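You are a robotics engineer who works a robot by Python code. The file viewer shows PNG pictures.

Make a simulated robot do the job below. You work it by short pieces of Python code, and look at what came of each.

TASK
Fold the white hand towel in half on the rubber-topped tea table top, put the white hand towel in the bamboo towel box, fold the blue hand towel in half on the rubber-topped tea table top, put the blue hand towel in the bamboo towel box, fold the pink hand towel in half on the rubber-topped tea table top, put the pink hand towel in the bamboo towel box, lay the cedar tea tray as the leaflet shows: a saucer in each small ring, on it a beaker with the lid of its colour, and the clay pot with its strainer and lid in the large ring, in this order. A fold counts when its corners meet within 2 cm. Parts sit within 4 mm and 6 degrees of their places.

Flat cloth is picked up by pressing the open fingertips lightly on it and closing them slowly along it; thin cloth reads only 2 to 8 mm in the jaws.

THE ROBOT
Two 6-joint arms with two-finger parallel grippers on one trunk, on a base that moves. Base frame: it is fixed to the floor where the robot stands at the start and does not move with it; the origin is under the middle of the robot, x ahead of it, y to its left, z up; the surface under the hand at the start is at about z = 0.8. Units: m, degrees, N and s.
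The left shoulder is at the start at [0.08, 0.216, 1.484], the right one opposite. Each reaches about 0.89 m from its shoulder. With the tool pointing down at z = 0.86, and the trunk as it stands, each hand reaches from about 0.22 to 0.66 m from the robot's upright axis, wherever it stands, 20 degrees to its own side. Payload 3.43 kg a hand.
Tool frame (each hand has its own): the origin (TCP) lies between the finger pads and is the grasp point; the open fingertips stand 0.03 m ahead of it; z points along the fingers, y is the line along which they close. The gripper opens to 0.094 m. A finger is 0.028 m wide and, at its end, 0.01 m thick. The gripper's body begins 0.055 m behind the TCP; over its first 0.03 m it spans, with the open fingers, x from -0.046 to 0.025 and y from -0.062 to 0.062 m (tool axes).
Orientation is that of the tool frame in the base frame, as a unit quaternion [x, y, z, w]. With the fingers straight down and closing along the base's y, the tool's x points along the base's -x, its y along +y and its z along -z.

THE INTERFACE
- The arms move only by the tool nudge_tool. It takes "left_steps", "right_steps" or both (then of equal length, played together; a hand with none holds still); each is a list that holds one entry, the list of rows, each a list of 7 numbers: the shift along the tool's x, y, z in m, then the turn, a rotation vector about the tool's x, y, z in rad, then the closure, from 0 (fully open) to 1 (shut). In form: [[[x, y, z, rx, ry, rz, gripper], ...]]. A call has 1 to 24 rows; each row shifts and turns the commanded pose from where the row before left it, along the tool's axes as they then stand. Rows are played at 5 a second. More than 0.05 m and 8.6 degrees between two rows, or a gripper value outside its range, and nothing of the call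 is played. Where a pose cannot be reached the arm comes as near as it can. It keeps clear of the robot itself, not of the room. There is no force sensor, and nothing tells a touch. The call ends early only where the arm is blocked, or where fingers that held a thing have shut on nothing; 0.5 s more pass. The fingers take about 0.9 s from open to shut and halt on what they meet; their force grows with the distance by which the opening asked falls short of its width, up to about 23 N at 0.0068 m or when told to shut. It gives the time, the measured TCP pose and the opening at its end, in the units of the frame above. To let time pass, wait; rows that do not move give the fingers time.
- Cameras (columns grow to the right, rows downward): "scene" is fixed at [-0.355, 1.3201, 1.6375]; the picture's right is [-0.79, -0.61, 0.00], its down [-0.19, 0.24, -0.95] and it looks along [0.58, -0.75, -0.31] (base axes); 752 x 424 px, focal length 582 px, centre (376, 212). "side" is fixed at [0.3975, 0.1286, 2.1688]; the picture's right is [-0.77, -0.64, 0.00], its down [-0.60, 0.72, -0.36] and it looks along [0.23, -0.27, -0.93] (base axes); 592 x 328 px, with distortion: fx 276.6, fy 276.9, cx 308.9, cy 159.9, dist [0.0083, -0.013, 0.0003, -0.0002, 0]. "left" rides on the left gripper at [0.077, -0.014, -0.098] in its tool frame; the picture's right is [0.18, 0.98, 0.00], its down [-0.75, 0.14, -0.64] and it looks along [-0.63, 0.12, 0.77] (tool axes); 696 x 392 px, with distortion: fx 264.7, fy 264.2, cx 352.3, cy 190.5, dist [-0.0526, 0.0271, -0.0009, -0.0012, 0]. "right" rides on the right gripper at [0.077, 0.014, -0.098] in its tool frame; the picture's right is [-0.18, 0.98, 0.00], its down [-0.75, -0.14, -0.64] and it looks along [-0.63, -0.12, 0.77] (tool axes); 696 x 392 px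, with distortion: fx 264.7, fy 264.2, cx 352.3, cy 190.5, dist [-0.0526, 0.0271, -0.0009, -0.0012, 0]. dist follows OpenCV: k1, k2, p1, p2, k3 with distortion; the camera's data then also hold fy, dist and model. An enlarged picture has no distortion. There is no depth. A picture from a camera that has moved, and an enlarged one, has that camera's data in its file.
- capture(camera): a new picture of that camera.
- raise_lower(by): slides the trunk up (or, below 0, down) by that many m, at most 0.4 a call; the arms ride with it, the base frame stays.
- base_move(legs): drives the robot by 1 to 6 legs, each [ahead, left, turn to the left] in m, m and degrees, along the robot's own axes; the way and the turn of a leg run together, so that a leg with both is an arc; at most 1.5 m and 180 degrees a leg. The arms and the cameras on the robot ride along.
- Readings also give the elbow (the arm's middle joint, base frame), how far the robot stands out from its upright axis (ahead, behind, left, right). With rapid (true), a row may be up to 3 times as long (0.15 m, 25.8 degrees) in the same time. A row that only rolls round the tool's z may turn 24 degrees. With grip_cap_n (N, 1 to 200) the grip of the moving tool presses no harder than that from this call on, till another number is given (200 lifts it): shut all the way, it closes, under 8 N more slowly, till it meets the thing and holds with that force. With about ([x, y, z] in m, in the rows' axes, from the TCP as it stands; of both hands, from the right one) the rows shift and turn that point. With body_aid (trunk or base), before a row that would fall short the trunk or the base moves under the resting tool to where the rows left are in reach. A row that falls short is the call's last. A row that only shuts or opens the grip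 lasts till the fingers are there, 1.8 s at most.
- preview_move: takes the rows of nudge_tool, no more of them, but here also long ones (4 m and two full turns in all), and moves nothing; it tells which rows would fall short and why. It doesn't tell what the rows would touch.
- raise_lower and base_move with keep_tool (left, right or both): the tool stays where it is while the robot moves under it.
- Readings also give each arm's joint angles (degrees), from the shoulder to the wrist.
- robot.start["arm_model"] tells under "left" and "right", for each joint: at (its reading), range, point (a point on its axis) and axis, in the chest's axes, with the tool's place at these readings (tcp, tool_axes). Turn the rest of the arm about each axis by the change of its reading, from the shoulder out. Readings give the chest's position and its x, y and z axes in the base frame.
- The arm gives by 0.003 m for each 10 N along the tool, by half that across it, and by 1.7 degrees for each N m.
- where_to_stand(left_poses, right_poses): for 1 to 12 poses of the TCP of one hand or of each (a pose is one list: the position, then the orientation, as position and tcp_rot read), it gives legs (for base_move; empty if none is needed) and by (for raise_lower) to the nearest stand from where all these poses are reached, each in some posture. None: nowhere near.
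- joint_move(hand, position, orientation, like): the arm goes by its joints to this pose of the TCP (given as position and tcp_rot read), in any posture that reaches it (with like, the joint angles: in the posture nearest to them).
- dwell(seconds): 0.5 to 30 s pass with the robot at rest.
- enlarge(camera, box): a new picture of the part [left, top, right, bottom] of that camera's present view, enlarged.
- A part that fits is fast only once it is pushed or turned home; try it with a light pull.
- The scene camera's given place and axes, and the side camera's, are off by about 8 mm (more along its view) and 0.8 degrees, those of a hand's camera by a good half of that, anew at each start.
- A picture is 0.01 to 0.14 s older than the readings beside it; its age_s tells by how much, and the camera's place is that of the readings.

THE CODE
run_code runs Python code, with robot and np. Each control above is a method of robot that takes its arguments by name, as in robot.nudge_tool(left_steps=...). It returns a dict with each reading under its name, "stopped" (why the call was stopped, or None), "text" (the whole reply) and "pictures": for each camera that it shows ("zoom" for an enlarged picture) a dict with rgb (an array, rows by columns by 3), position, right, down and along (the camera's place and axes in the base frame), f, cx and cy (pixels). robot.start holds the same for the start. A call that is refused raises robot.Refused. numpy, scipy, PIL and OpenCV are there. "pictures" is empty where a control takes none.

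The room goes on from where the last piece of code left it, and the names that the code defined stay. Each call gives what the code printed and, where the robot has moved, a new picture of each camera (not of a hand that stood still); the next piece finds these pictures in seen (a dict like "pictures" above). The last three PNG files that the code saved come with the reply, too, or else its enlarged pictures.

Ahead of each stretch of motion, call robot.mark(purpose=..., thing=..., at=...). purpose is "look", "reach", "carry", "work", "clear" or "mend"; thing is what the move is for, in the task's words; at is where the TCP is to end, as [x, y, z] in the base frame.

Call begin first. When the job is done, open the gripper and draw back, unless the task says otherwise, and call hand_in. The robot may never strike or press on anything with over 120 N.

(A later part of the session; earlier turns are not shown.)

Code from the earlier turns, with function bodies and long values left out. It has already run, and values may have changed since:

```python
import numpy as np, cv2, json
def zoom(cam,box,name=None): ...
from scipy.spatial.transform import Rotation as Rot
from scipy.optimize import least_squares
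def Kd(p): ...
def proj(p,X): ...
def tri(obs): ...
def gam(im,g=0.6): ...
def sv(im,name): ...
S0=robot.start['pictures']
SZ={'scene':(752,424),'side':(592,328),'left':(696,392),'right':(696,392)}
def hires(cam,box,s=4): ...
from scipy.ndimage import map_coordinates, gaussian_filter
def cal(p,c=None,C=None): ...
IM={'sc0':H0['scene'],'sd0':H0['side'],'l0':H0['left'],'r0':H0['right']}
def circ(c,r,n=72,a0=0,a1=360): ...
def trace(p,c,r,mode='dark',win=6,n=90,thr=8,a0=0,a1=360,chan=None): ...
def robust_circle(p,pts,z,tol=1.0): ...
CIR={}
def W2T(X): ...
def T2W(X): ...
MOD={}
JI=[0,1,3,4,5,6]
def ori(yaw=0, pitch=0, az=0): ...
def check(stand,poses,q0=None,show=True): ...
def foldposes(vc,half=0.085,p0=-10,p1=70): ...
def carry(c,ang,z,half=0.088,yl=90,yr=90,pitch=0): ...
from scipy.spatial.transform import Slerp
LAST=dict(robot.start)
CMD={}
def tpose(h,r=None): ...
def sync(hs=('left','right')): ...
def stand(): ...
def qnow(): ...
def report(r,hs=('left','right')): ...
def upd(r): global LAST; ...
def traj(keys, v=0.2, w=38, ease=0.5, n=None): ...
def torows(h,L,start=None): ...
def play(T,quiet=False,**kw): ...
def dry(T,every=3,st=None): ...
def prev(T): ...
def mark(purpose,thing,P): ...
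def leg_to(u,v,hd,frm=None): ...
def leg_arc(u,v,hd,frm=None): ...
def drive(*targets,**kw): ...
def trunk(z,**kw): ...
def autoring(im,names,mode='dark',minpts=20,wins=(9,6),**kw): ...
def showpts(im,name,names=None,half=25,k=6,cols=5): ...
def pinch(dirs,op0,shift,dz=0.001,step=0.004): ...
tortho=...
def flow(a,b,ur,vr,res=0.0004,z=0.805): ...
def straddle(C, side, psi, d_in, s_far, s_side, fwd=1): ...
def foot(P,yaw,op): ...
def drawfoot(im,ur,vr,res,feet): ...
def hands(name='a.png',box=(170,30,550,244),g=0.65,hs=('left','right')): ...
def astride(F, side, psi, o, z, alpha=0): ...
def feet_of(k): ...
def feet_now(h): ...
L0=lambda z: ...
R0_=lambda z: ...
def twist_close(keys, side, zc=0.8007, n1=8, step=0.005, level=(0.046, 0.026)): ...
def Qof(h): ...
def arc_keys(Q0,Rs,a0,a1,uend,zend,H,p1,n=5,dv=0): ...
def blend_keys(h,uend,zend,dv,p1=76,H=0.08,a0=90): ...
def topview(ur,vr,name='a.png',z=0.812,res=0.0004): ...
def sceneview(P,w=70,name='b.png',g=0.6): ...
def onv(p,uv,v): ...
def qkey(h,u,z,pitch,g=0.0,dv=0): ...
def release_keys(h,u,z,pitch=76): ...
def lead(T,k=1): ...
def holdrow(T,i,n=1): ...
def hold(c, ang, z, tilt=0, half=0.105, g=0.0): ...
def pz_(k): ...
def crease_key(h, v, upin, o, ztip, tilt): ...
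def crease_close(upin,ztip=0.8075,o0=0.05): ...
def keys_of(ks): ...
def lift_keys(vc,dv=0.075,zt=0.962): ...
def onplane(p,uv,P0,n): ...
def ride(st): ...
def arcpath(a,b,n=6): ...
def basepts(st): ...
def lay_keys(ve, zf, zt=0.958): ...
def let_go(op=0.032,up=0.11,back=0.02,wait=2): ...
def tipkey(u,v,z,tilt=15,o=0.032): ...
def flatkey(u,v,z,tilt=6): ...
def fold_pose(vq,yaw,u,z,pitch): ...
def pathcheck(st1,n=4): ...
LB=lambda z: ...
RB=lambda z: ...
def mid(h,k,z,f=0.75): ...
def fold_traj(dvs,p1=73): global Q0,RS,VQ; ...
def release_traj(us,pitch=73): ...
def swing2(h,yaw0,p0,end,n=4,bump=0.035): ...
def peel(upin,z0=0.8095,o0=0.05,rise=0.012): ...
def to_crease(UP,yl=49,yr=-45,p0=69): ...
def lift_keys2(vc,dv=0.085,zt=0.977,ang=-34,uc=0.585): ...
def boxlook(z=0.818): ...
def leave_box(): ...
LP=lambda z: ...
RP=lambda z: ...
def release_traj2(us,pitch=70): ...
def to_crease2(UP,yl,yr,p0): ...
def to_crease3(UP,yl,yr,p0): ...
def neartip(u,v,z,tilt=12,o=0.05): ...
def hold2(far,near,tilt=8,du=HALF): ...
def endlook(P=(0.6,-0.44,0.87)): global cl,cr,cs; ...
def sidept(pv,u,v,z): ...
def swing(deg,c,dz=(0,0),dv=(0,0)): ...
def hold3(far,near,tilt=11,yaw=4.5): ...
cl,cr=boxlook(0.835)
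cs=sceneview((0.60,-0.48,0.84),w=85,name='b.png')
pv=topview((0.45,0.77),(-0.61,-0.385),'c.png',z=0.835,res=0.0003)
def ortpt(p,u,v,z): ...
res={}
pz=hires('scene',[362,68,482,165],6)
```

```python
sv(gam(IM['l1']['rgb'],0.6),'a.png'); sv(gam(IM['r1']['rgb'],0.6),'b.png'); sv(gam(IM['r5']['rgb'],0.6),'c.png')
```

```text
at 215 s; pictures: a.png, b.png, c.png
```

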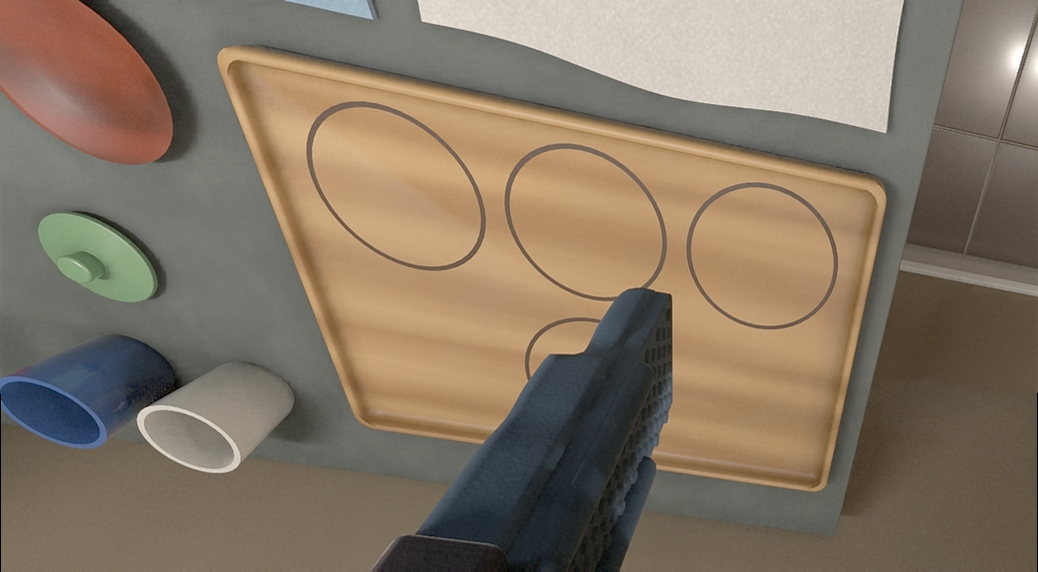

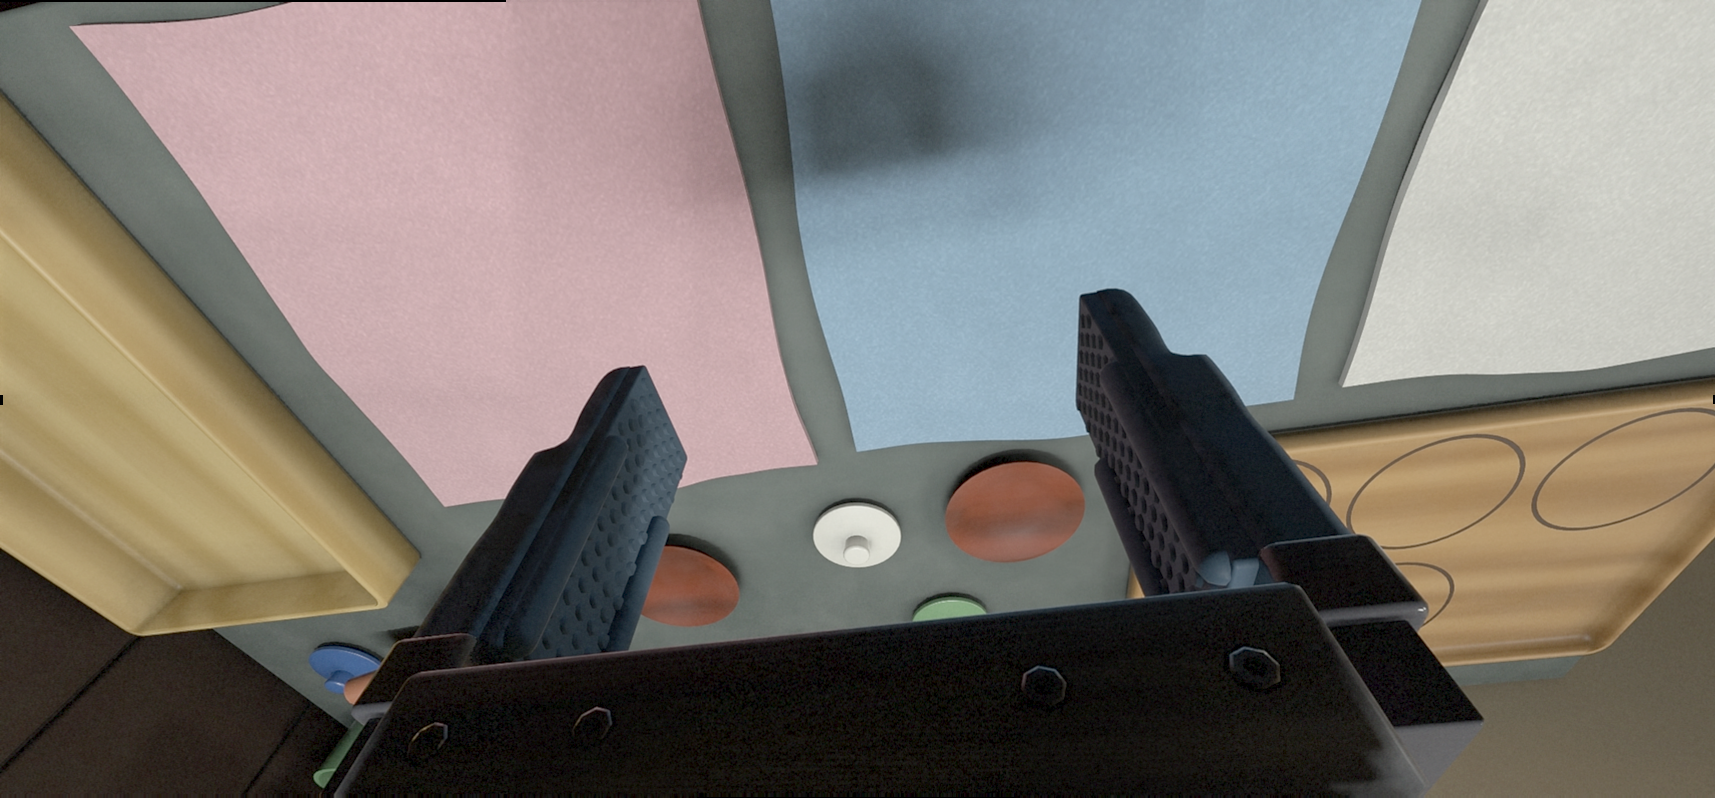

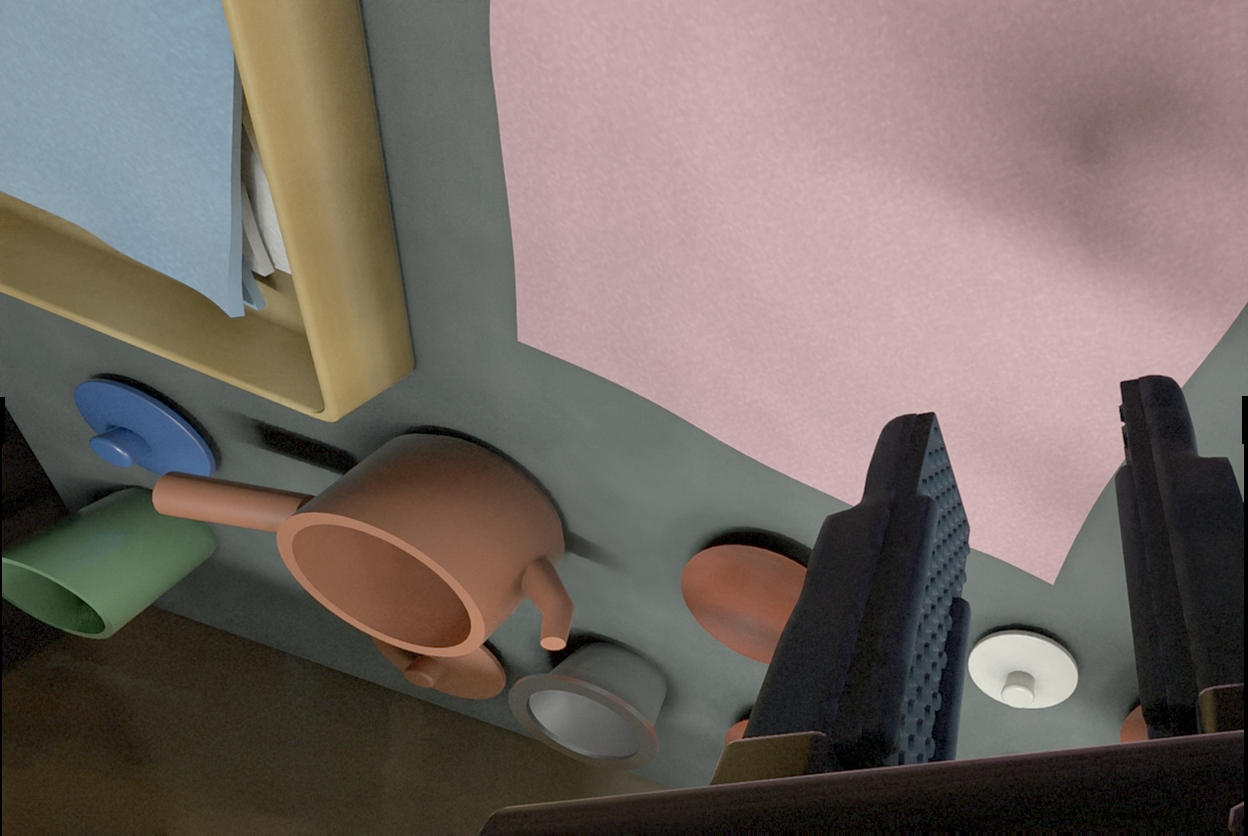

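```python
sc=cal(IM['sc5']); sd=cal(IM['sd5'])
seeds={'bW':((706,293),48,(669,66)),'bB':((813,264),47,(787,77)),'bG':((1374,97),42,(1528,114)),'sA':((946,472),78,(665,401)),'sB':((1194,346),71,(1007,354)),'sC':((998,307),69,(947,164)),
'str':((1131,226),65,(1130,152)),'pot':((1332,201),69,(1258,295)),'lP':((1196,216),58,(1267,108)),'lG':((878,404),49,(736,239)),'lW':((1065,429),50,(812,390)),'lB':((1446,212),42,(1453,268))}
OBJ={}
for k,(a,hw,b) in seeds.items():
    X,e=tri([(sc,a),(sd,ortpt(sd,1.05-b[1]*0.0007,0.48-b[0]*0.0007,0.81))])
    OBJ[k]=np.r_[W2T(X),hw*((X-sc['position'])@sc['along'])/sc['f']]; print(k,OBJ[k].round(4),np.round(e,4))
def ctrace(p,c,r,win=4,n=90,thr=4,a0=0,a1=360,R=None):
    # strongest colour edge along the normals of a level circle (table frame)
    if '_g' not in p: p['_g']=gaussian_filter(gam(p['rgb'],0.6).astype(np.float32),(0.8,0.8,0))
    g=p['_g']; C=lambda rr,d=0:T2W(circ(c,rr,n,a0+d,a1+d))
    if (T2W(c)-p['position'])@p['along']<0.03: return np.zeros((0,2))
    U=proj(p,C(r)); U2=proj(p,C(r*1.02)); U3=proj(p,C(r,0.5))
    T=U3-U; N=np.c_[T[:,1],-T[:,0]]; N/=np.linalg.norm(N,axis=1,keepdims=True); N*=np.sign(((U2-U)*N).sum(1))[:,None]
    ts=np.arange(-win,win+.01,0.25); out=[]
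    for u,nn in zip(U,N):
        q=u+ts[:,None]*nn
        if q.min()<1 or q[:,0].max()>g.shape[1]-2 or q[:,1].max()>g.shape[0]-2: continue
        v=np.stack([map_coordinates(g[...,j],[q[:,1],q[:,0]],order=1) for j in range(3)],1)
        s=np.linalg.norm(np.gradient(v,axis=0),axis=1)*4; s=np.convolve(s,np.ones(3)/3,'same'); i=np.argmax(s)
        if s[i]<thr or i<3 or i>len(ts)-4: continue
        lo=i
        while lo>0 and s[lo-1]>0.7*s[i]: lo-=1
        hi=i
        while hi<len(ts)-1 and s[hi+1]>0.7*s[i]: hi+=1
        w=s[lo:hi+1]-0.7*s[i]; out.append(u+nn*(ts[lo:hi+1]*w).sum()/w.sum())
    return np.array(out).reshape(-1,2)
def cres(p,pts,x):
    # distance in px of picture points from the projected circle
    U=proj(p,T2W(circ(x[:3],x[3],240))); d=pts[:,None]-U[None]; i=np.argmin((d**2).sum(2),1); t=U[(i+1)%240]-U[i-1]; t/=np.linalg.norm(t,axis=1,keepdims=True)
    e=pts-U[i]; return e[:,0]*t[:,1]-e[:,1]*t[:,0]
def cfit(ps,x0,fix=(),wins=(5,3,2.5),**kw):
    x=np.array(x0,float); fr=[i for i in range(4) if i not in fix]
    for w in wins:
        E=[ctrace(p,x[:3],x[3],w,**kw) for p in ps]
        def f(y):
            xx=x.copy(); xx[fr]=y; return np.concatenate([cres(p,e,xx) for p,e in zip(ps,E) if len(e)])
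        x[fr]=least_squares(f,x[fr],loss='cauchy',f_scale=0.5,x_scale=0.001,diff_step=1e-5).x
    inl=[e[abs(cres(p,e,x))<1.0] if len(e) else e for p,e in zip(ps,E)]
    return x,inl
def overlay(items,name,cols=4,size=330,g=0.6,pad=1.35):
    tl=[]
    for p,cs_,pts in items:
        Us=[proj(p,T2W(circ(c[:3],c[3],48))) for c in cs_]; A=np.vstack(Us); c0=(A.min(0)+A.max(0))/2; h=(A.max(0)-A.min(0)).max()/2*pad; k=size/(2*h)
        M=np.array([[k,0,size/2-k*c0[0]],[0,k,size/2-k*c0[1]]]); im=cv2.warpAffine(gam(p['rgb'],g),M,(size,size),flags=cv2.INTER_CUBIC)
        for u in A@M[:,:2].T+M[:,2]: cv2.circle(im,tuple(int(round(a)) for a in u),1,(255,255,0),-1)
        if pts is not None:
            for u in pts@M[:,:2].T+M[:,2]: im[min(size-1,max(0,int(round(u[1])))),min(size-1,max(0,int(round(u[0]))))]=(0,255,255)
        tl.append(im)
    while len(tl)%cols: tl.append(tl[0]*0)
    sv(np.vstack([np.hstack(tl[i:i+cols]) for i in range(0,len(tl),cols)]),name)
it=[]
for k in OBJ:
    x,inl=cfit([sc,sd],OBJ[k],wins=(3,2.5,2)); print(k,x.round(4),[len(e) for e in inl]); OBJ[k]=x; it+=[(sc,[x],None),(sd,[x],None)]
overlay(it,'a.png',cols=6,size=260)
```

```text
bW [0.978  0.0191 0.8652 0.029 ] [0.0001 0.0001]
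bB [ 0.971  -0.0601  0.8648  0.029 ] [0.0001 0.0001]
bG [ 0.9457 -0.5572  0.8658  0.0296] [0.0002 0.0002]
sA [0.7681 0.0152 0.8147 0.0442] [0.0002 0.0002]
sB [ 0.8011 -0.2233  0.8143  0.0439] [0.0004 0.0004]
sC [ 0.9339 -0.1818  0.8135  0.0439] [0.0002 0.0002]
str [ 0.9317 -0.3001  0.8387  0.0426] [0.0003 0.0003]
pot [ 0.8247 -0.3762  0.865   0.0446] [0.0004 0.0004]
lP [ 0.9759 -0.4085  0.8065  0.0399] [0. 0.]
lG [ 0.8846 -0.036   0.8051  0.0294] [0.0001 0.0001]
lW [ 0.7782 -0.089   0.8064  0.0294] [0.0002 0.0002]
lB [ 0.8637 -0.5397  0.8057  0.029 ] [0.0003 0.0003]
bW [0.9778 0.019  0.8654 0.0292] [90, 90]
bB [ 0.9708 -0.0598  0.8654  0.0291] [71, 90]
bG [ 0.9455 -0.5573  0.8658  0.029 ] [62, 83]
sA [0.7684 0.0152 0.8145 0.0439] [90, 66]
sB [ 0.8017 -0.2233  0.8145  0.044 ] [90, 70]
sC [ 0.9339 -0.1816  0.8143  0.044 ] [90, 75]
str [ 0.9315 -0.2987  0.8406  0.043 ] [71, 74]
pot [ 0.8245 -0.3758  0.8656  0.0441] [85, 90]
lP [ 0.9757 -0.4073  0.8082  0.0401] [61, 85]
lG [ 0.8846 -0.0358  0.8047  0.0294] [41, 90]
lW [ 0.7778 -0.0885  0.8084  0.0295] [88, 90]
lB [ 0.8646 -0.54    0.8045  0.0294] [53, 90]
at 215 s; pictures: a.png
```

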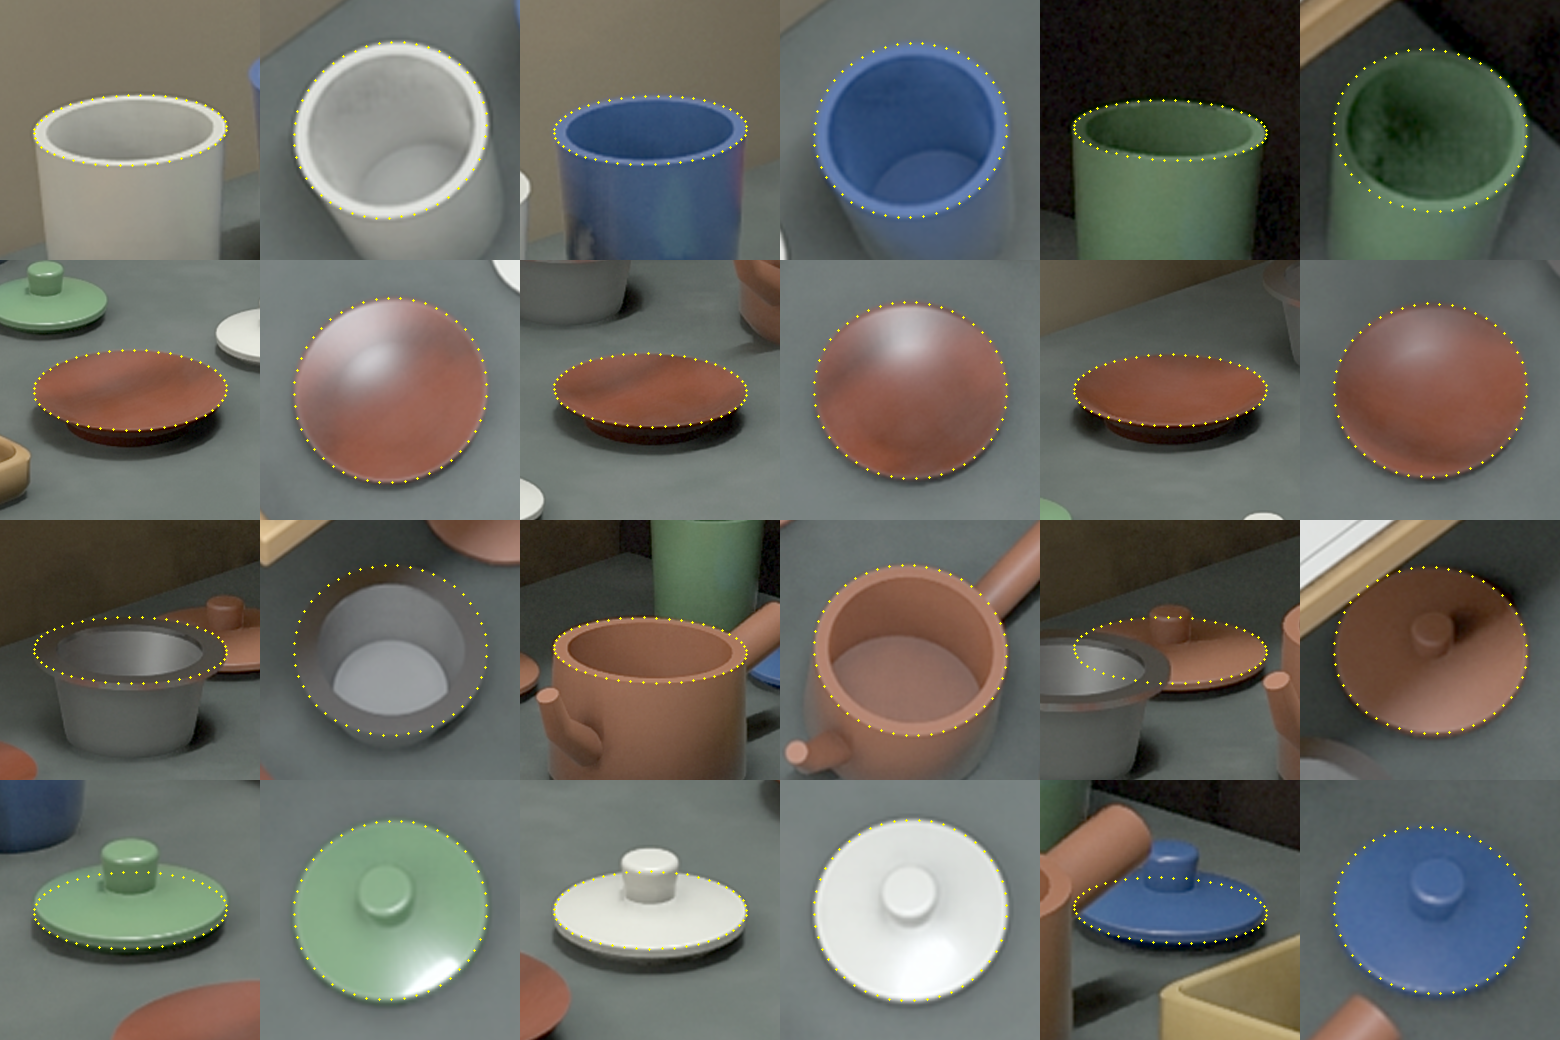

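```python
def elev(p,c,hw=0.055,zr=(0.785,0.885),res=0.0002,g=0.5,dirn=None):
    o=W2T(p['position']); n=np.array([c[0]-o[0],c[1]-o[1],0]); n/=np.linalg.norm(n); t=np.array([n[1],-n[0],0]) if dirn is None else np.array(dirn)
    xs=np.arange(-hw,hw,res); zs=np.arange(zr[1],zr[0],-res); X,Z=np.meshgrid(xs,zs)
    P=np.array([c[0],c[1],0])+X[...,None]*t; P[...,2]=Z; U=proj(p,T2W(P.reshape(-1,3))).reshape(*X.shape,2).astype(np.float32)
    im=cv2.remap(gam(p['rgb'],g),U[...,0],U[...,1],cv2.INTER_CUBIC); ov=im.copy()
    for x in np.arange(-0.1,0.101,0.01): cv2.line(ov,(int((x+hw)/res),0),(int((x+hw)/res),im.shape[0]),(255,255,0) if abs(x)>1e-6 else (0,255,255),1)
    for z in np.arange(0.78,1.0,0.01): cv2.line(ov,(0,int((zr[1]-z)/res)),(im.shape[1],int((zr[1]-z)/res)),(255,255,0) if abs(z-0.8)>1e-6 else (0,255,255),1)
    return cv2.addWeighted(im,0.75,ov,0.25,0)
sv(np.vstack([np.hstack([elev(sc,OBJ[k],hw=0.052) for k in ks]) for ks in(('bW','str','pot'),('sA','lW','lP'))]),'a.png')
for k,r0 in(('bW',0.025),('str',0.031),('pot',0.038)):
    x,inl=cfit([sc,sd],np.r_[OBJ[k][:3],r0],wins=(3,2.5,2)); print(k,'inner',x.round(4),[len(e) for e in inl])
r5=cal(IM['r5']); 
sv(np.hstack([tortho(sd,0.865,(0.76,0.89),(-0.49,-0.28),0.0003,0.01),tortho(r5,0.865,(0.76,0.89),(-0.49,-0.28),0.0003,0.01)]),'b.png')
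sv(elev(r5,OBJ['pot'],hw=0.11,zr=(0.785,0.9),dirn=(0.08,-0.997,0)),'c.png')
```

```text
bW inner [0.9778 0.019  0.8654 0.0253] [72, 90]
str inner [ 0.9317 -0.2987  0.8405  0.0329] [69, 78]
pot inner [ 0.8246 -0.3758  0.8655  0.0378] [90, 90]
at 215 s; pictures: a.png, b.png, c.png
```

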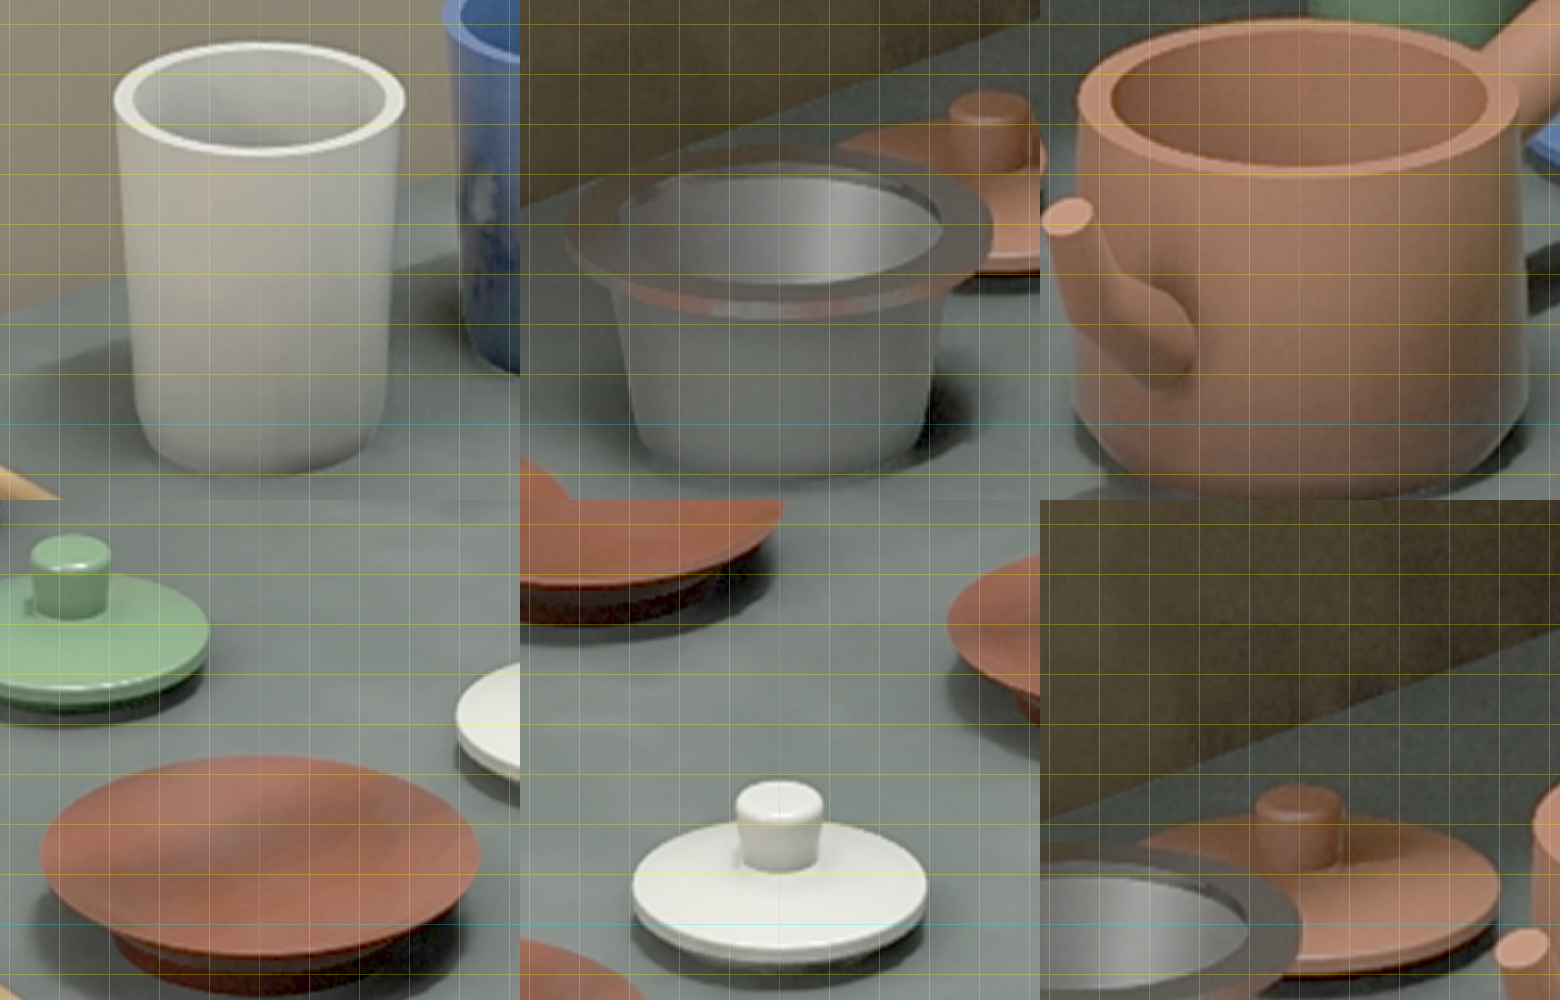

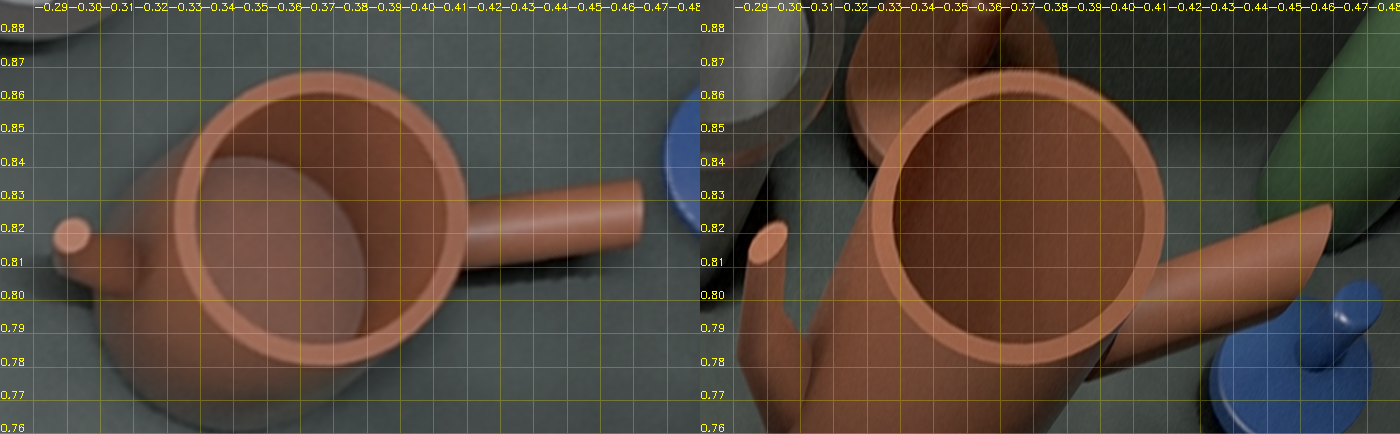

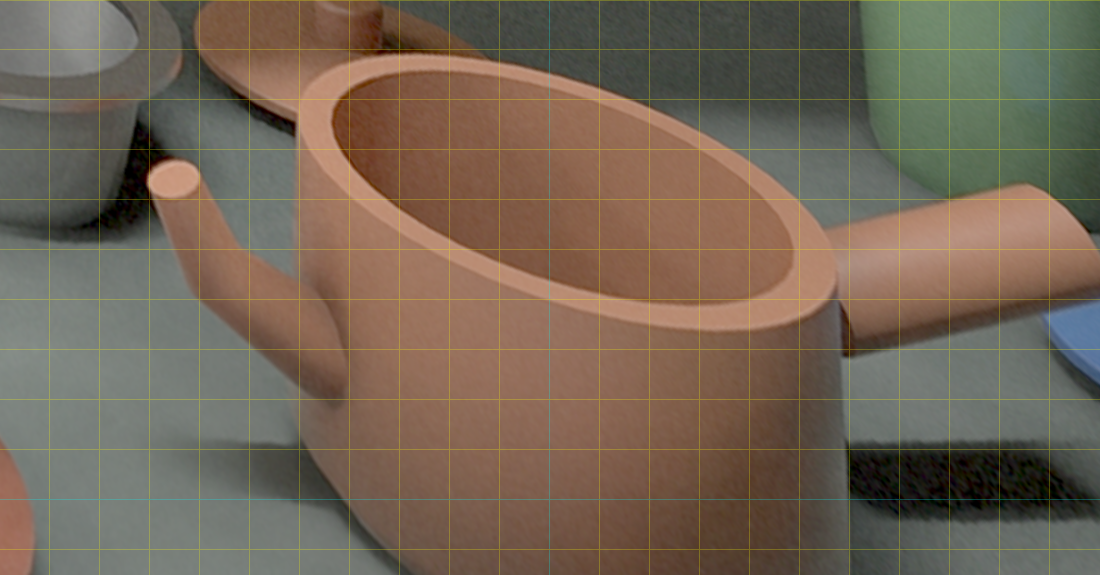

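```python
X,e=tri([(sd,ortpt(sd,0.8195,-0.3016,0.865)),(r5,ortpt(r5,0.8171,-0.3004,0.865)),(sc,(1260,233))]); sp=W2T(X); print('spout',sp,e)
print('yaw of spout from +v',np.degrees(np.arctan2(-(sp[0]-OBJ['pot'][0]),sp[1]-OBJ['pot'][1])))
X,e=tri([(sd,ortpt(sd,0.8262,-0.472,0.865)),(sc,(1421,168))]); print('handle end top',W2T(X),e)
for h in MOD: print(h,MOD[h]['rg'].tolist())
print(JI); print(robot.start['arm_model']['right'])
```

```text
spout [ 0.82   -0.3019  0.8633] [0.00034233652173886164, 0.000388714945769413, 5.54929519145639e-05]
yaw of spout from +v 3.471178735545936
handle end top [ 0.8281 -0.4714  0.8636] [0.0019837717809002464, 0.0019837717809003956]
left [[-107.0, 107.0], [-66.0, 124.0], [0.0, 0.0], [2.0, 147.0], [-164.0, 164.0], [-115.0, 115.0], [-172.0, 172.0]]
right [[-107.0, 107.0], [-66.0, 124.0], [0.0, 0.0], [2.0, 147.0], [-164.0, 164.0], [-115.0, 115.0], [-172.0, 172.0]]
[0, 1, 3, 4, 5, 6]
{'at': [21.4, 12.15, 0.0, 99.61, -0.21, -111.81, -21.92], 'range': [[-107.0, 107.0], [-66.0, 124.0], [0.0, 0.0], [2.0, 147.0], [-164.0, 164.0], [-115.0, 115.0], [-172.0, 172.0]], 'point': [[0.0796, -0.2155, 0.1021], [0.0796, -0.2155, 0.0002], [0.1009, -0.2239, -0.106], [0.1844, -0.2566, -0.3463], [0.285, -0.296, -0.3429], [0.4718, -0.3692, -0.2628], [0.4716, -0.3694, -0.3328]], 'axis': [[0.0003, -0.0001, -1.0], [-0.3649, -0.9311, 0.0], [0.0, 0.0, 0.0], [-0.3649, -0.9311, 0.0], [0.8646, -0.3388, 0.371], [-0.3661, -0.9306, 0.0034], [-0.0018, -0.003, -1.0]], 'slides': [False, False, False, False, False, False, False], 'tcp': [0.4714, -0.3698, -0.4678], 'tool_axes': [[-1.0, -0.0077, 0.0018], [-0.0077, 1.0, -0.003], [-0.0018, -0.003, -1.0]]}
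at 215 s; pictures: none, as the robot has not moved
```

```python
ph=hires('scene',[462,120,570,235],6); sv(cv2.resize(gam(ph['rgb'],0.5),None,fx=1.5,fy=1.5),'a.png'); ph=cal(ph)
def toolview(p,pose,y=0,xr=(-0.08,0.14),zr=(-0.26,0.04),res=0.0004,g=0.5):
    xs=np.arange(*xr,res); zs=np.arange(*zr,res); X,Z=np.meshgrid(xs,zs); P=pose[0]+pose[1].apply(np.c_[X.ravel(),np.full(X.size,y),Z.ravel()])
    U=proj(p,T2W(P)).reshape(*X.shape,2).astype(np.float32); im=cv2.remap(gam(p['rgb'],g),U[...,0],U[...,1],cv2.INTER_CUBIC); ov=im.copy()
    for x in np.arange(-0.2,0.201,0.02): cv2.line(ov,(int((x-xr[0])/res),0),(int((x-xr[0])/res),im.shape[0]),(255,255,0) if abs(x)>1e-6 else (0,255,255),1)
    for z in np.arange(-0.3,0.1,0.02): cv2.line(ov,(0,int((z-zr[0])/res)),(im.shape[1],int((z-zr[0])/res)),(255,255,0) if abs(z)>1e-6 else (0,255,255),1)
    return cv2.addWeighted(im,0.75,ov,0.25,0)
sv(np.hstack([toolview(ph,tpose('right')),toolview(ph,tpose('left'))]),'b.png')
```

```text
at 215 s; pictures: a.png, b.png
```

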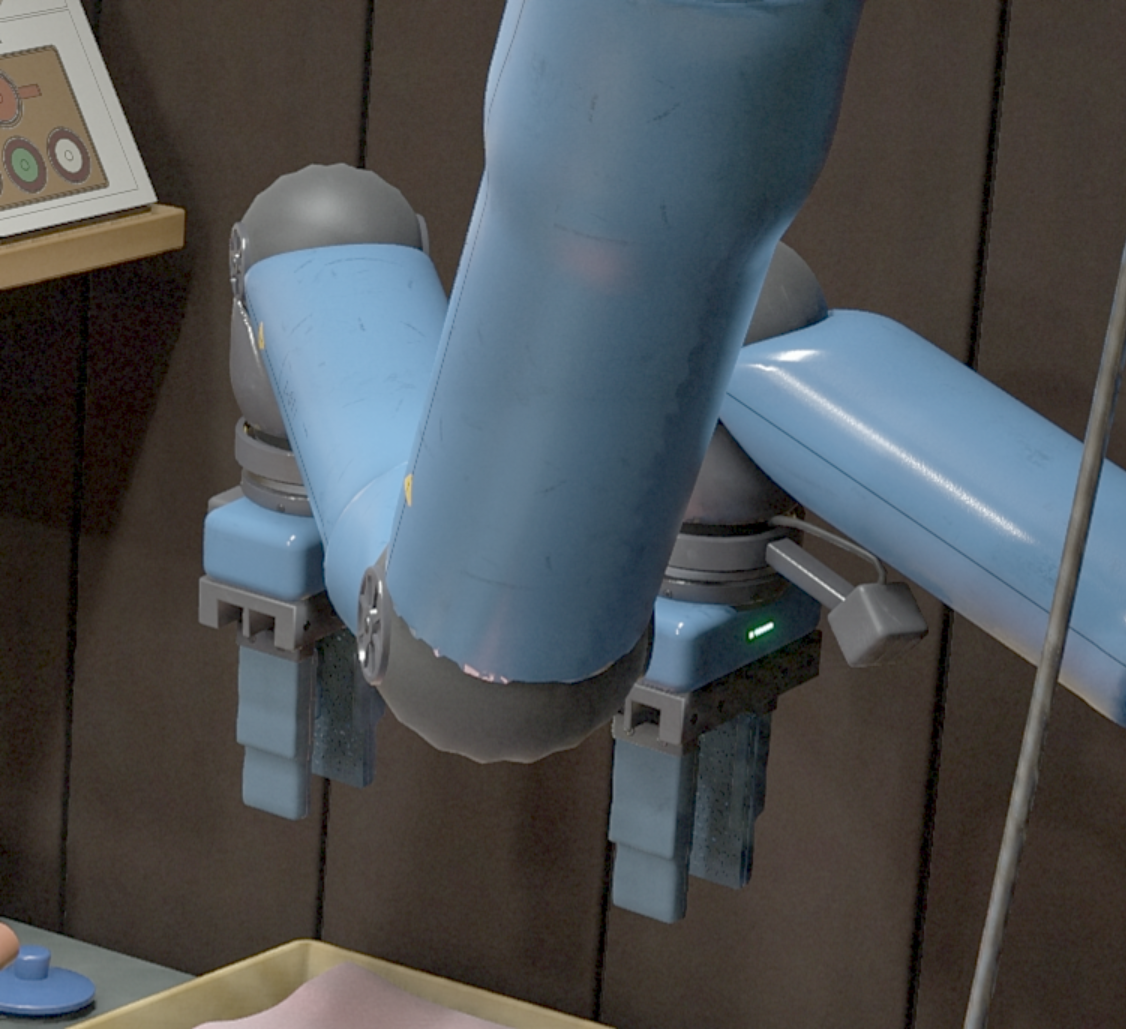

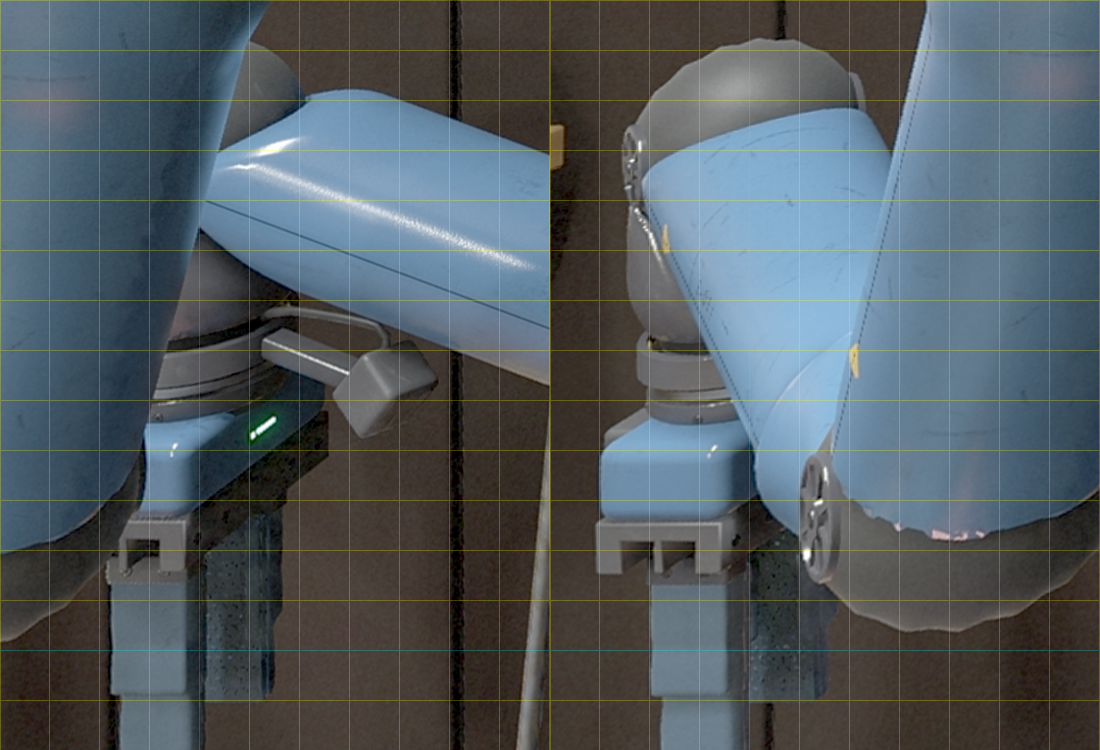

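```python
for k,c in {'lW':(0.7777,-0.0886),'lG':(0.8821,-0.0345),'lB':(0.8631,-0.5378),'lP':(0.9753,-0.4072)}.items(): OBJ[k][:2]=c
sd=cal(IM['sd5']); RING={}
for k in('rL','rM','rR','rP'):
    c=CIR[k][:3]; r=CIR[k][3]; o=[]
    for p in(sc,sd):
        cc,rr=c,r
        for w in(6,5): cc,rr,pts=robust_circle(p,trace(p,cc,rr,'dark',w),c[2])
        o.append(W2T(cc)[:2])
    RING[k]=np.mean(o,0); print(k,np.round(o,4).tolist(),W2T(c).round(4))
def grasp(c,zlow,th,az,lead):
    R=ori(az,th,az); f=np.array([np.cos(np.radians(az)),np.sin(np.radians(az)),0])
    return np.array([c[0],c[1],zlow])-lead*f-R.apply([0.014,0,0.03]),R
TRAY=0.0072; SF=0.005
PLAN=[('str',0.8345,0.003,'rP',TRAY+0.065-0.037+0.004),('lP',0.8137,0.005,'rP',TRAY+0.068-0.005),('sC',0.8035,0.007,'rL',TRAY),('sB',0.8035,0.007,'rM',TRAY),('sA',0.8035,0.007,'rR',TRAY),
('bB',0.843,0.008,'rL',TRAY+SF),('bG',0.843,0.005,'rM',TRAY+SF),('bW',0.843,0.008,'rR',TRAY+SF),('lB',0.8137,0.005,'rL',TRAY+SF+0.06),('lG',0.8137,0.005,'rM',TRAY+SF+0.06),('lW',0.8137,0.005,'rR',TRAY+SF+0.06)]
def quick(st,P,R,h='right'):
    s=np.array([st[0],st[1],st[3]])+Rot.from_euler('z',st[2],degrees=True).apply([0.0796,-0.2155 if h=='right' else 0.2155,0]); z=R.apply([0,0,1]); w=P-0.205*z-s; d=np.linalg.norm(w); a,b=0.3643,0.3201
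    if d>a+b: return -1,999,0
    el=180-np.degrees(np.arccos((a*a+b*b-d*d)/(2*a*b))); hh=np.hypot(w[0],w[1]); up=np.arctan2(w[2],hh)-np.arccos((a*a+d*d-b*b)/(2*a*d)); e=np.array([w[0]/hh*np.cos(up),w[1]/hh*np.cos(up),np.sin(up)])*a
    return el,np.degrees(np.arccos((w-e)@z/b)),s[2]+e[2]
def azof(st,c,h='right'): return np.degrees(np.arctan2(c[1]-st[1]+(0.2155 if h=='right' else -0.2155),c[0]-st[0]-0.0796))
for st in[(0.185,0.09,0,1.22),(0.185,0.09,0,1.17),(0.185,0.07,0,1.17),(0.185,0.09,0,1.13)]:
    print(st)
    for k,zl,ld,rg,dz in PLAN:
        ok=[]
        for th in range(5,61,1):
            Q=[quick(st,*grasp(c,z,th,azof(st,c),ld)) for c,z in((OBJ[k],zl),(OBJ[k],zl+0.05),(RING[rg],zl+dz),(RING[rg],zl+dz+0.05))]
            if min(q[0] for q in Q)>20 and max(q[1] for q in Q)<111: ok.append((th,round(min(q[2] for q in Q),2)))
        print('  ',k,ok[:1],end='')
    print()
```

```text
rL [[0.8024, 0.3861], [0.8025, 0.386]] [0.8016 0.3861 0.8077]
rM [[0.8027, 0.2761], [0.8026, 0.276]] [0.8016 0.2761 0.8077]
rR [[0.803, 0.1661], [0.8029, 0.166]] [0.8017 0.1661 0.8077]
rP [[0.9186, 0.2765], [0.9187, 0.2762]] [0.9177 0.2762 0.8076]
(0.185, 0.09, 0, 1.22)
   str [(30, np.float64(0.97))]   lP [(34, np.float64(1.05))]   sC [(26, np.float64(0.96))]   sB [(7, np.float64(0.93))]   sA [(10, np.float64(0.91))]   bB [(23, np.float64(1.02))]   bG [(46, np.float64(0.92))]   bW [(19, np.float64(0.95))]   lB [(22, np.float64(1.06))]   lG [(5, np.float64(1.01))]   lW [(13, np.float64(0.9))]
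(0.185, 0.09, 0, 1.17)
   str [(28, np.float64(0.94))]   lP [(29, np.float64(1.03))]   sC [(23, np.float64(0.94))]   sB [(17, np.float64(0.87))]   sA [(20, np.float64(0.85))]   bB [(20, np.float64(1.0))]   bG [(41, np.float64(0.89))]   bW [(17, np.float64(0.93))]   lB [(20, np.float64(1.03))]   lG [(5, np.float64(0.97))]   lW [(23, np.float64(0.85))]
(0.185, 0.07, 0, 1.17)
   str [(31, np.float64(0.93))]   lP [(30, np.float64(1.01))]   sC [(26, np.float64(0.92))]   sB [(17, np.float64(0.87))]   sA [(19, np.float64(0.86))]   bB [(24, np.float64(0.98))]   bG [(37, np.float64(0.91))]   bW [(18, np.float64(0.93))]   lB [(24, np.float64(0.98))]   lG [(5, np.float64(0.97))]   lW [(23, np.float64(0.85))]
(0.185, 0.09, 0, 1.13)
   str [(27, np.float64(0.92))]   lP [(27, np.float64(1.01))]   sC [(21, np.float64(0.91))]   sB [(25, np.float64(0.83))]   sA [(28, np.float64(0.81))]   bB [(19, np.float64(0.98))]   bG [(39, np.float64(0.87))]   bW [(21, np.float64(0.89))]   lB [(20, np.float64(0.99))]   lG [(5, np.float64(0.94))]   lW [(30, np.float64(0.81))]
at 215 s; pictures: none, as the robot has not moved
```

```python
def boxpts(x,y,z,n=(5,3,5)):
    return np.array([[a,b,c] for a in np.linspace(*x,n[0]) for b in np.linspace(*y,n[1]) for c in np.linspace(*z,n[2])])
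def handpts(g,h='right'):
    L=[]
    for s in(1,-1):
        L+=[boxpts((-0.014,0.014),(s*g/2,s*(g/2+0.010)),(0.008,0.03),(8,3,6)),boxpts((-0.016,0.016),(s*g/2,s*(g/2+0.017)),(-0.05,0.008),(8,3,10))]
    L+=[boxpts((-0.046,0.025),(-0.062,0.062),(-0.10,-0.052),(9,14,4)),boxpts((0.06,0.10),np.array([-0.017,0.017])+(0.014 if h=='right' else -0.014),(-0.123,-0.085),(4,4,4))]
    return np.vstack(L)
SHAPE={'pot':[(0.0455,0,0.065)],'str':[(0.034,0,0.037),(0.043,0.037,0.04)],'lP':[(0.04,0,0.010),(0.014,0,0.0125),(0.0087,0,0.0245)]}
for c in'WGB': SHAPE['b'+c]=[(0.029,0,0.065)]; SHAPE['l'+c]=[(0.0295,0,0.010),(0.014,0,0.0125),(0.0085,0,0.0245)]
for c in'ABC': SHAPE['s'+c]=[(0.044,0,0.014)]
POS={k:np.r_[OBJ[k][:2],0.8003] for k in OBJ}; POTYAW=3.5
def segd(X,a,b):
    t=np.clip((X-a)@(b-a)/((b-a)@(b-a)),0,1); return np.linalg.norm(X-a-t[:,None]*(b-a),axis=1)
def dists(X,skip=()):
    d={}
    def box(lo,hi): return np.linalg.norm(np.maximum(0,np.maximum(np.array(lo)-X,X-np.array(hi))),axis=1).min()
    for k,c in POS.items():
        if k not in skip:
            rr=np.linalg.norm(X[:,:2]-c[:2],axis=1); d[k]=min(np.hypot(np.maximum(rr-r,0),np.maximum(0,np.maximum(X[:,2]-c[2]-z1,c[2]+z0-X[:,2]))).min() for r,z0,z1 in SHAPE[k])
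    if 'handle' not in skip:
        Rz=Rot.from_euler('z',POTYAW,degrees=True); W=lambda y,z:POS['pot']+Rz.apply([0,y,z])
        d['handle']=segd(X,W(-0.044,0.041),W(-0.098,0.057)).min()-0.0095; d['spout']=min(segd(X,W(0.044,0.027),W(0.066,0.043)).min()-0.0075,segd(X,W(0.066,0.043),W(0.074,0.063)).min()-0.006)
    if 'table' not in skip: d['table']=box([0.438,-0.623,0.76],[1.05,0.474,0.8003]); d['tray']=box([0.739,0.097,0.8],[0.985,0.455,0.8077])
    d['trayrim']=min(box([0.739,0.097,0.8],[0.748,0.455,0.818]),box([0.976,0.097,0.8],[0.985,0.455,0.818]),box([0.739,0.097,0.8],[0.985,0.106,0.818]),box([0.739,0.446,0.8],[0.985,0.455,0.818]))
    d['box']=box([0.45,-0.6,0.8],[0.753,-0.40,0.858]); d['wallB']=(1.056-X[:,0]).min(); d['wallR']=(X[:,1]+0.636).min(); d['shelf']=box([0.845,-0.625,1.14],[1.06,-0.17,1.5]); d['bracket']=box([0.93,-0.625,1.07],[1.06,-0.17,1.15])
    return d
def objpts(k):
    L=[circ((0,0,z),r,24) for r,z0,z1 in SHAPE[k] for z in(z0,z1)]
    if k=='pot': L+=[Rot.from_euler('z',POTYAW,degrees=True).apply([[0,-0.102,0.048],[0,-0.07,0.04],[0,0.08,0.06],[0,0.07,0.038]])]
    return np.vstack(L)
def hcheck(L,h='right',skip=(),held=None,top=5,sub=3):
    best={}; prevp=None
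    for i,(P,R,g) in enumerate(L):
        for t in(np.arange(1,sub+1)/sub if i else[1]):
            p=P if t==1 else L[i-1][0]*(1-t)+P*t; r=R if t==1 else Slerp([0,1],Rot.concatenate([L[i-1][1],R]))(t)
            X=handpts(max(g,held[2]) if held else g,h); D=dists(p+r.apply(X),tuple(skip)+((held[0],) if held else ())+(('handle',) if held and held[0]=='pot' else ()))
            if held:
                for k,v in dists(p+r.apply(held[1]),tuple(skip)+(held[0],'table')+(('handle',) if held[0]=='pot' else ())).items(): D['load:'+k]=v
            for k,v in D.items():
                if k not in best or v<best[k][0]: best[k]=(v,i)
    print(' '.join('%s %.0f@%d'%(k,v[0]*1000,v[1]) for k,v in sorted(best.items(),key=lambda a:a[1][0])[:top]))
def heldof(k,pose,w): return (k,pose[1].inv().apply(POS[k]+objpts(k)-pose[0]),w)
GP=grasp(OBJ['pot'],0.844,20,-36.5,0.010); print(GP[0])
up=lambda p,dz,g=None:(p[0]+[0,0,dz],p[1])+(() if g is None else (g,))
Rr=(np.array([0.575,-0.475,0.975]),ori(0,35,0))
T=traj({'left':[(GP[0]+[-0.035,-0.025,0.085],Slerp([0,1],Rot.concatenate([CMD['left'][1],GP[1]]))(0.75),0.09),up(GP,0.038,0.094)],'right':[(Rr[0]+[-0.015,0,0],ori(0,28,0),0.07),(*Rr,0.094)]},v=0.16,ease=0.5)
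dry(T,3); prev(T); hcheck(T['left'],'left'); hcheck(T['right'])
hcheck([up(GP,d,0.094) for d in(0.038,0.02,0.01,0)],'left'); check(stand(),[{'left':GP,'right':Rr},{'left':up(GP,0.085),'right':Rr}],qnow());
```

```text
[ 0.8188 -0.3716  0.877 ]
rows 9
l e0 [  -6   27   81    2 -101   40] wallR 0.098 | r e0 [ -37   17   96   -5 -109    0] wallR 0.093 | gap 0.032
l e0 [  3  26  80   1 -94  16] shelf 0.081 | r e0 [-36  15  96  -2 -92   1] wallR 0.096 | gap 0.077
l e0 [ 10  27  71   3 -80  -8] shelf 0.045 | r e0 [-36  12  96   0 -76   0] wallR 0.094 | gap 0.115
l e0 [ 12  28  65   5 -73 -14] shelf 0.041 | r e0 [-36  11  96   0 -72   0] wallR 0.094 | gap 0.123
every row is in reach
pot 17@8 spout 36@8 box 38@8 handle 41@8 str 58@8
box 84@4 wallR 95@0 table 141@4 pot 202@8 handle 241@8
pot 2@2 handle 11@3 box 19@3 spout 19@3 str 32@3
l e0 [ 12  29  56   5 -66 -15] shelf 0.060 | r e0 [-36  11  96   0 -72   0] wallR 0.094 | gap 0.118
l e0 [ 12  28  73   5 -82 -13] shelf 0.033 | r e0 [-36  11  96   0 -72   0] wallR 0.094 | gap 0.131
at 215 s; pictures: scene, side
```

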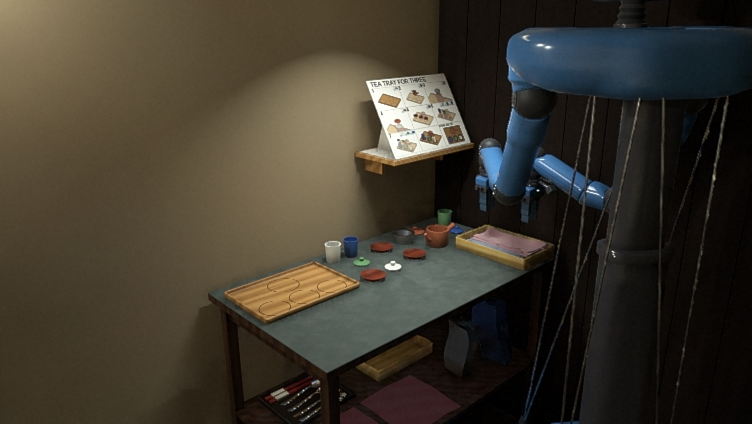

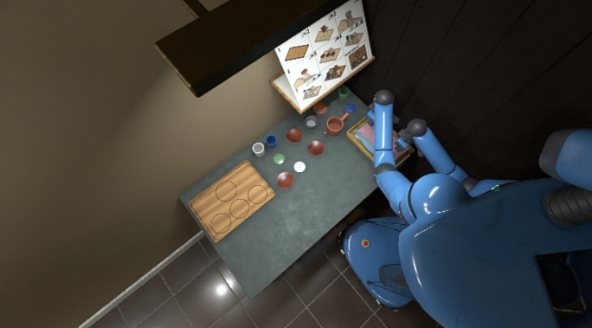

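```python
Rr=(np.array([0.615,-0.48,0.985]),ori(0,32,0))
T=traj({'left':[(GP[0]+[-0.04,-0.028,0.082],Slerp([0,1],Rot.concatenate([CMD['left'][1],GP[1]]))(0.75),0.09),up(GP,0.036,0.094)],'right':[(Rr[0]+[-0.035,0,0],ori(0,24,0),0.07),(*Rr,0.094)]},v=0.16,ease=0.5)
dry(T,3); prev(T)
mark('reach','clay pot',GP[0])
r=play(T)
def look(h,box=(150,20,560,260),s=2.4):
    p=cal(hires(h,box,s)); return p
def stat(P,w=0.075):
    out=[]
    for c in('scene','side'):
        s0=cal(S0[c],c); U=proj(s0,T2W(np.array(P)))[0]; W,H=SZ[c]; tw,th=W/6,H/6
        l=int(np.clip(U[0]-tw/2,0,W-tw-1)); t=int(np.clip(U[1]-th/2,0,H-th-1)); p=zoom(c,[l,t,l+int(np.ceil(tw)),t+int(np.ceil(th))]); p['cam']=c; out.append(cal(p))
    return out
pl=look('left'); x,inl=cfit([pl],OBJ['pot'],fix=(2,3),wins=(8,4,2.5)); print(x.round(4),((x-OBJ['pot'])*1000).round(1),len(inl[0]))
x2,inl2=cfit([pl],np.r_[OBJ['pot'][:3],0.0378],fix=(2,3),wins=(8,4,2.5)); print(x2.round(4),((x2-OBJ['pot'])*1000).round(1),len(inl2[0]))
overlay([(pl,[x,x2],None)],'a.png',cols=1,size=700,pad=1.8)
```

```text
rows 9
l e0 [  -6   27   81    2 -101   40] wallR 0.098 | r e0 [ -37   17   96   -5 -109   -1] wallR 0.092 | gap 0.030
l e0 [  3  26  80   1 -93  16] shelf 0.084 | r e0 [-36  18  93  -2 -95   0] wallR 0.092 | gap 0.064
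l e0 [ 10  26  71   3 -79  -8] shelf 0.047 | r e0 [-35  19  88   0 -79   0] wallR 0.090 | gap 0.101
l e0 [ 12  28  65   5 -73 -14] shelf 0.041 | r e0 [-35  20  87   0 -74   0] wallR 0.090 | gap 0.107
every row is in reach
left at [ 0.8178 -0.372   0.9134] err mm [-1.1 -0.5  0.4] deg [0.  0.1 0.3] open 0.094 q [12.1, 27.5, 0.0, 65.0, 4.6, -73.1, -13.5]
right at [ 0.6148 -0.4806  0.9853] err mm [-0.2 -0.6  0.3] deg [ 0.1  0.2 -0.1] open 0.0914 q [-35.0, 19.6, 0.0, 86.9, 0.3, -74.6, -0.3]
stand [  0.0947  -0.2552 -35.3621   1.4339] t 217.5
[ 0.8237 -0.3767  0.8656  0.0441] [-0.9 -0.9  0.   0. ] 86
[ 0.8235 -0.3766  0.8656  0.0378] [-1.1 -0.8  0.  -6.3] 83
at 218 s; pictures: scene, right, left, side, a.png
```

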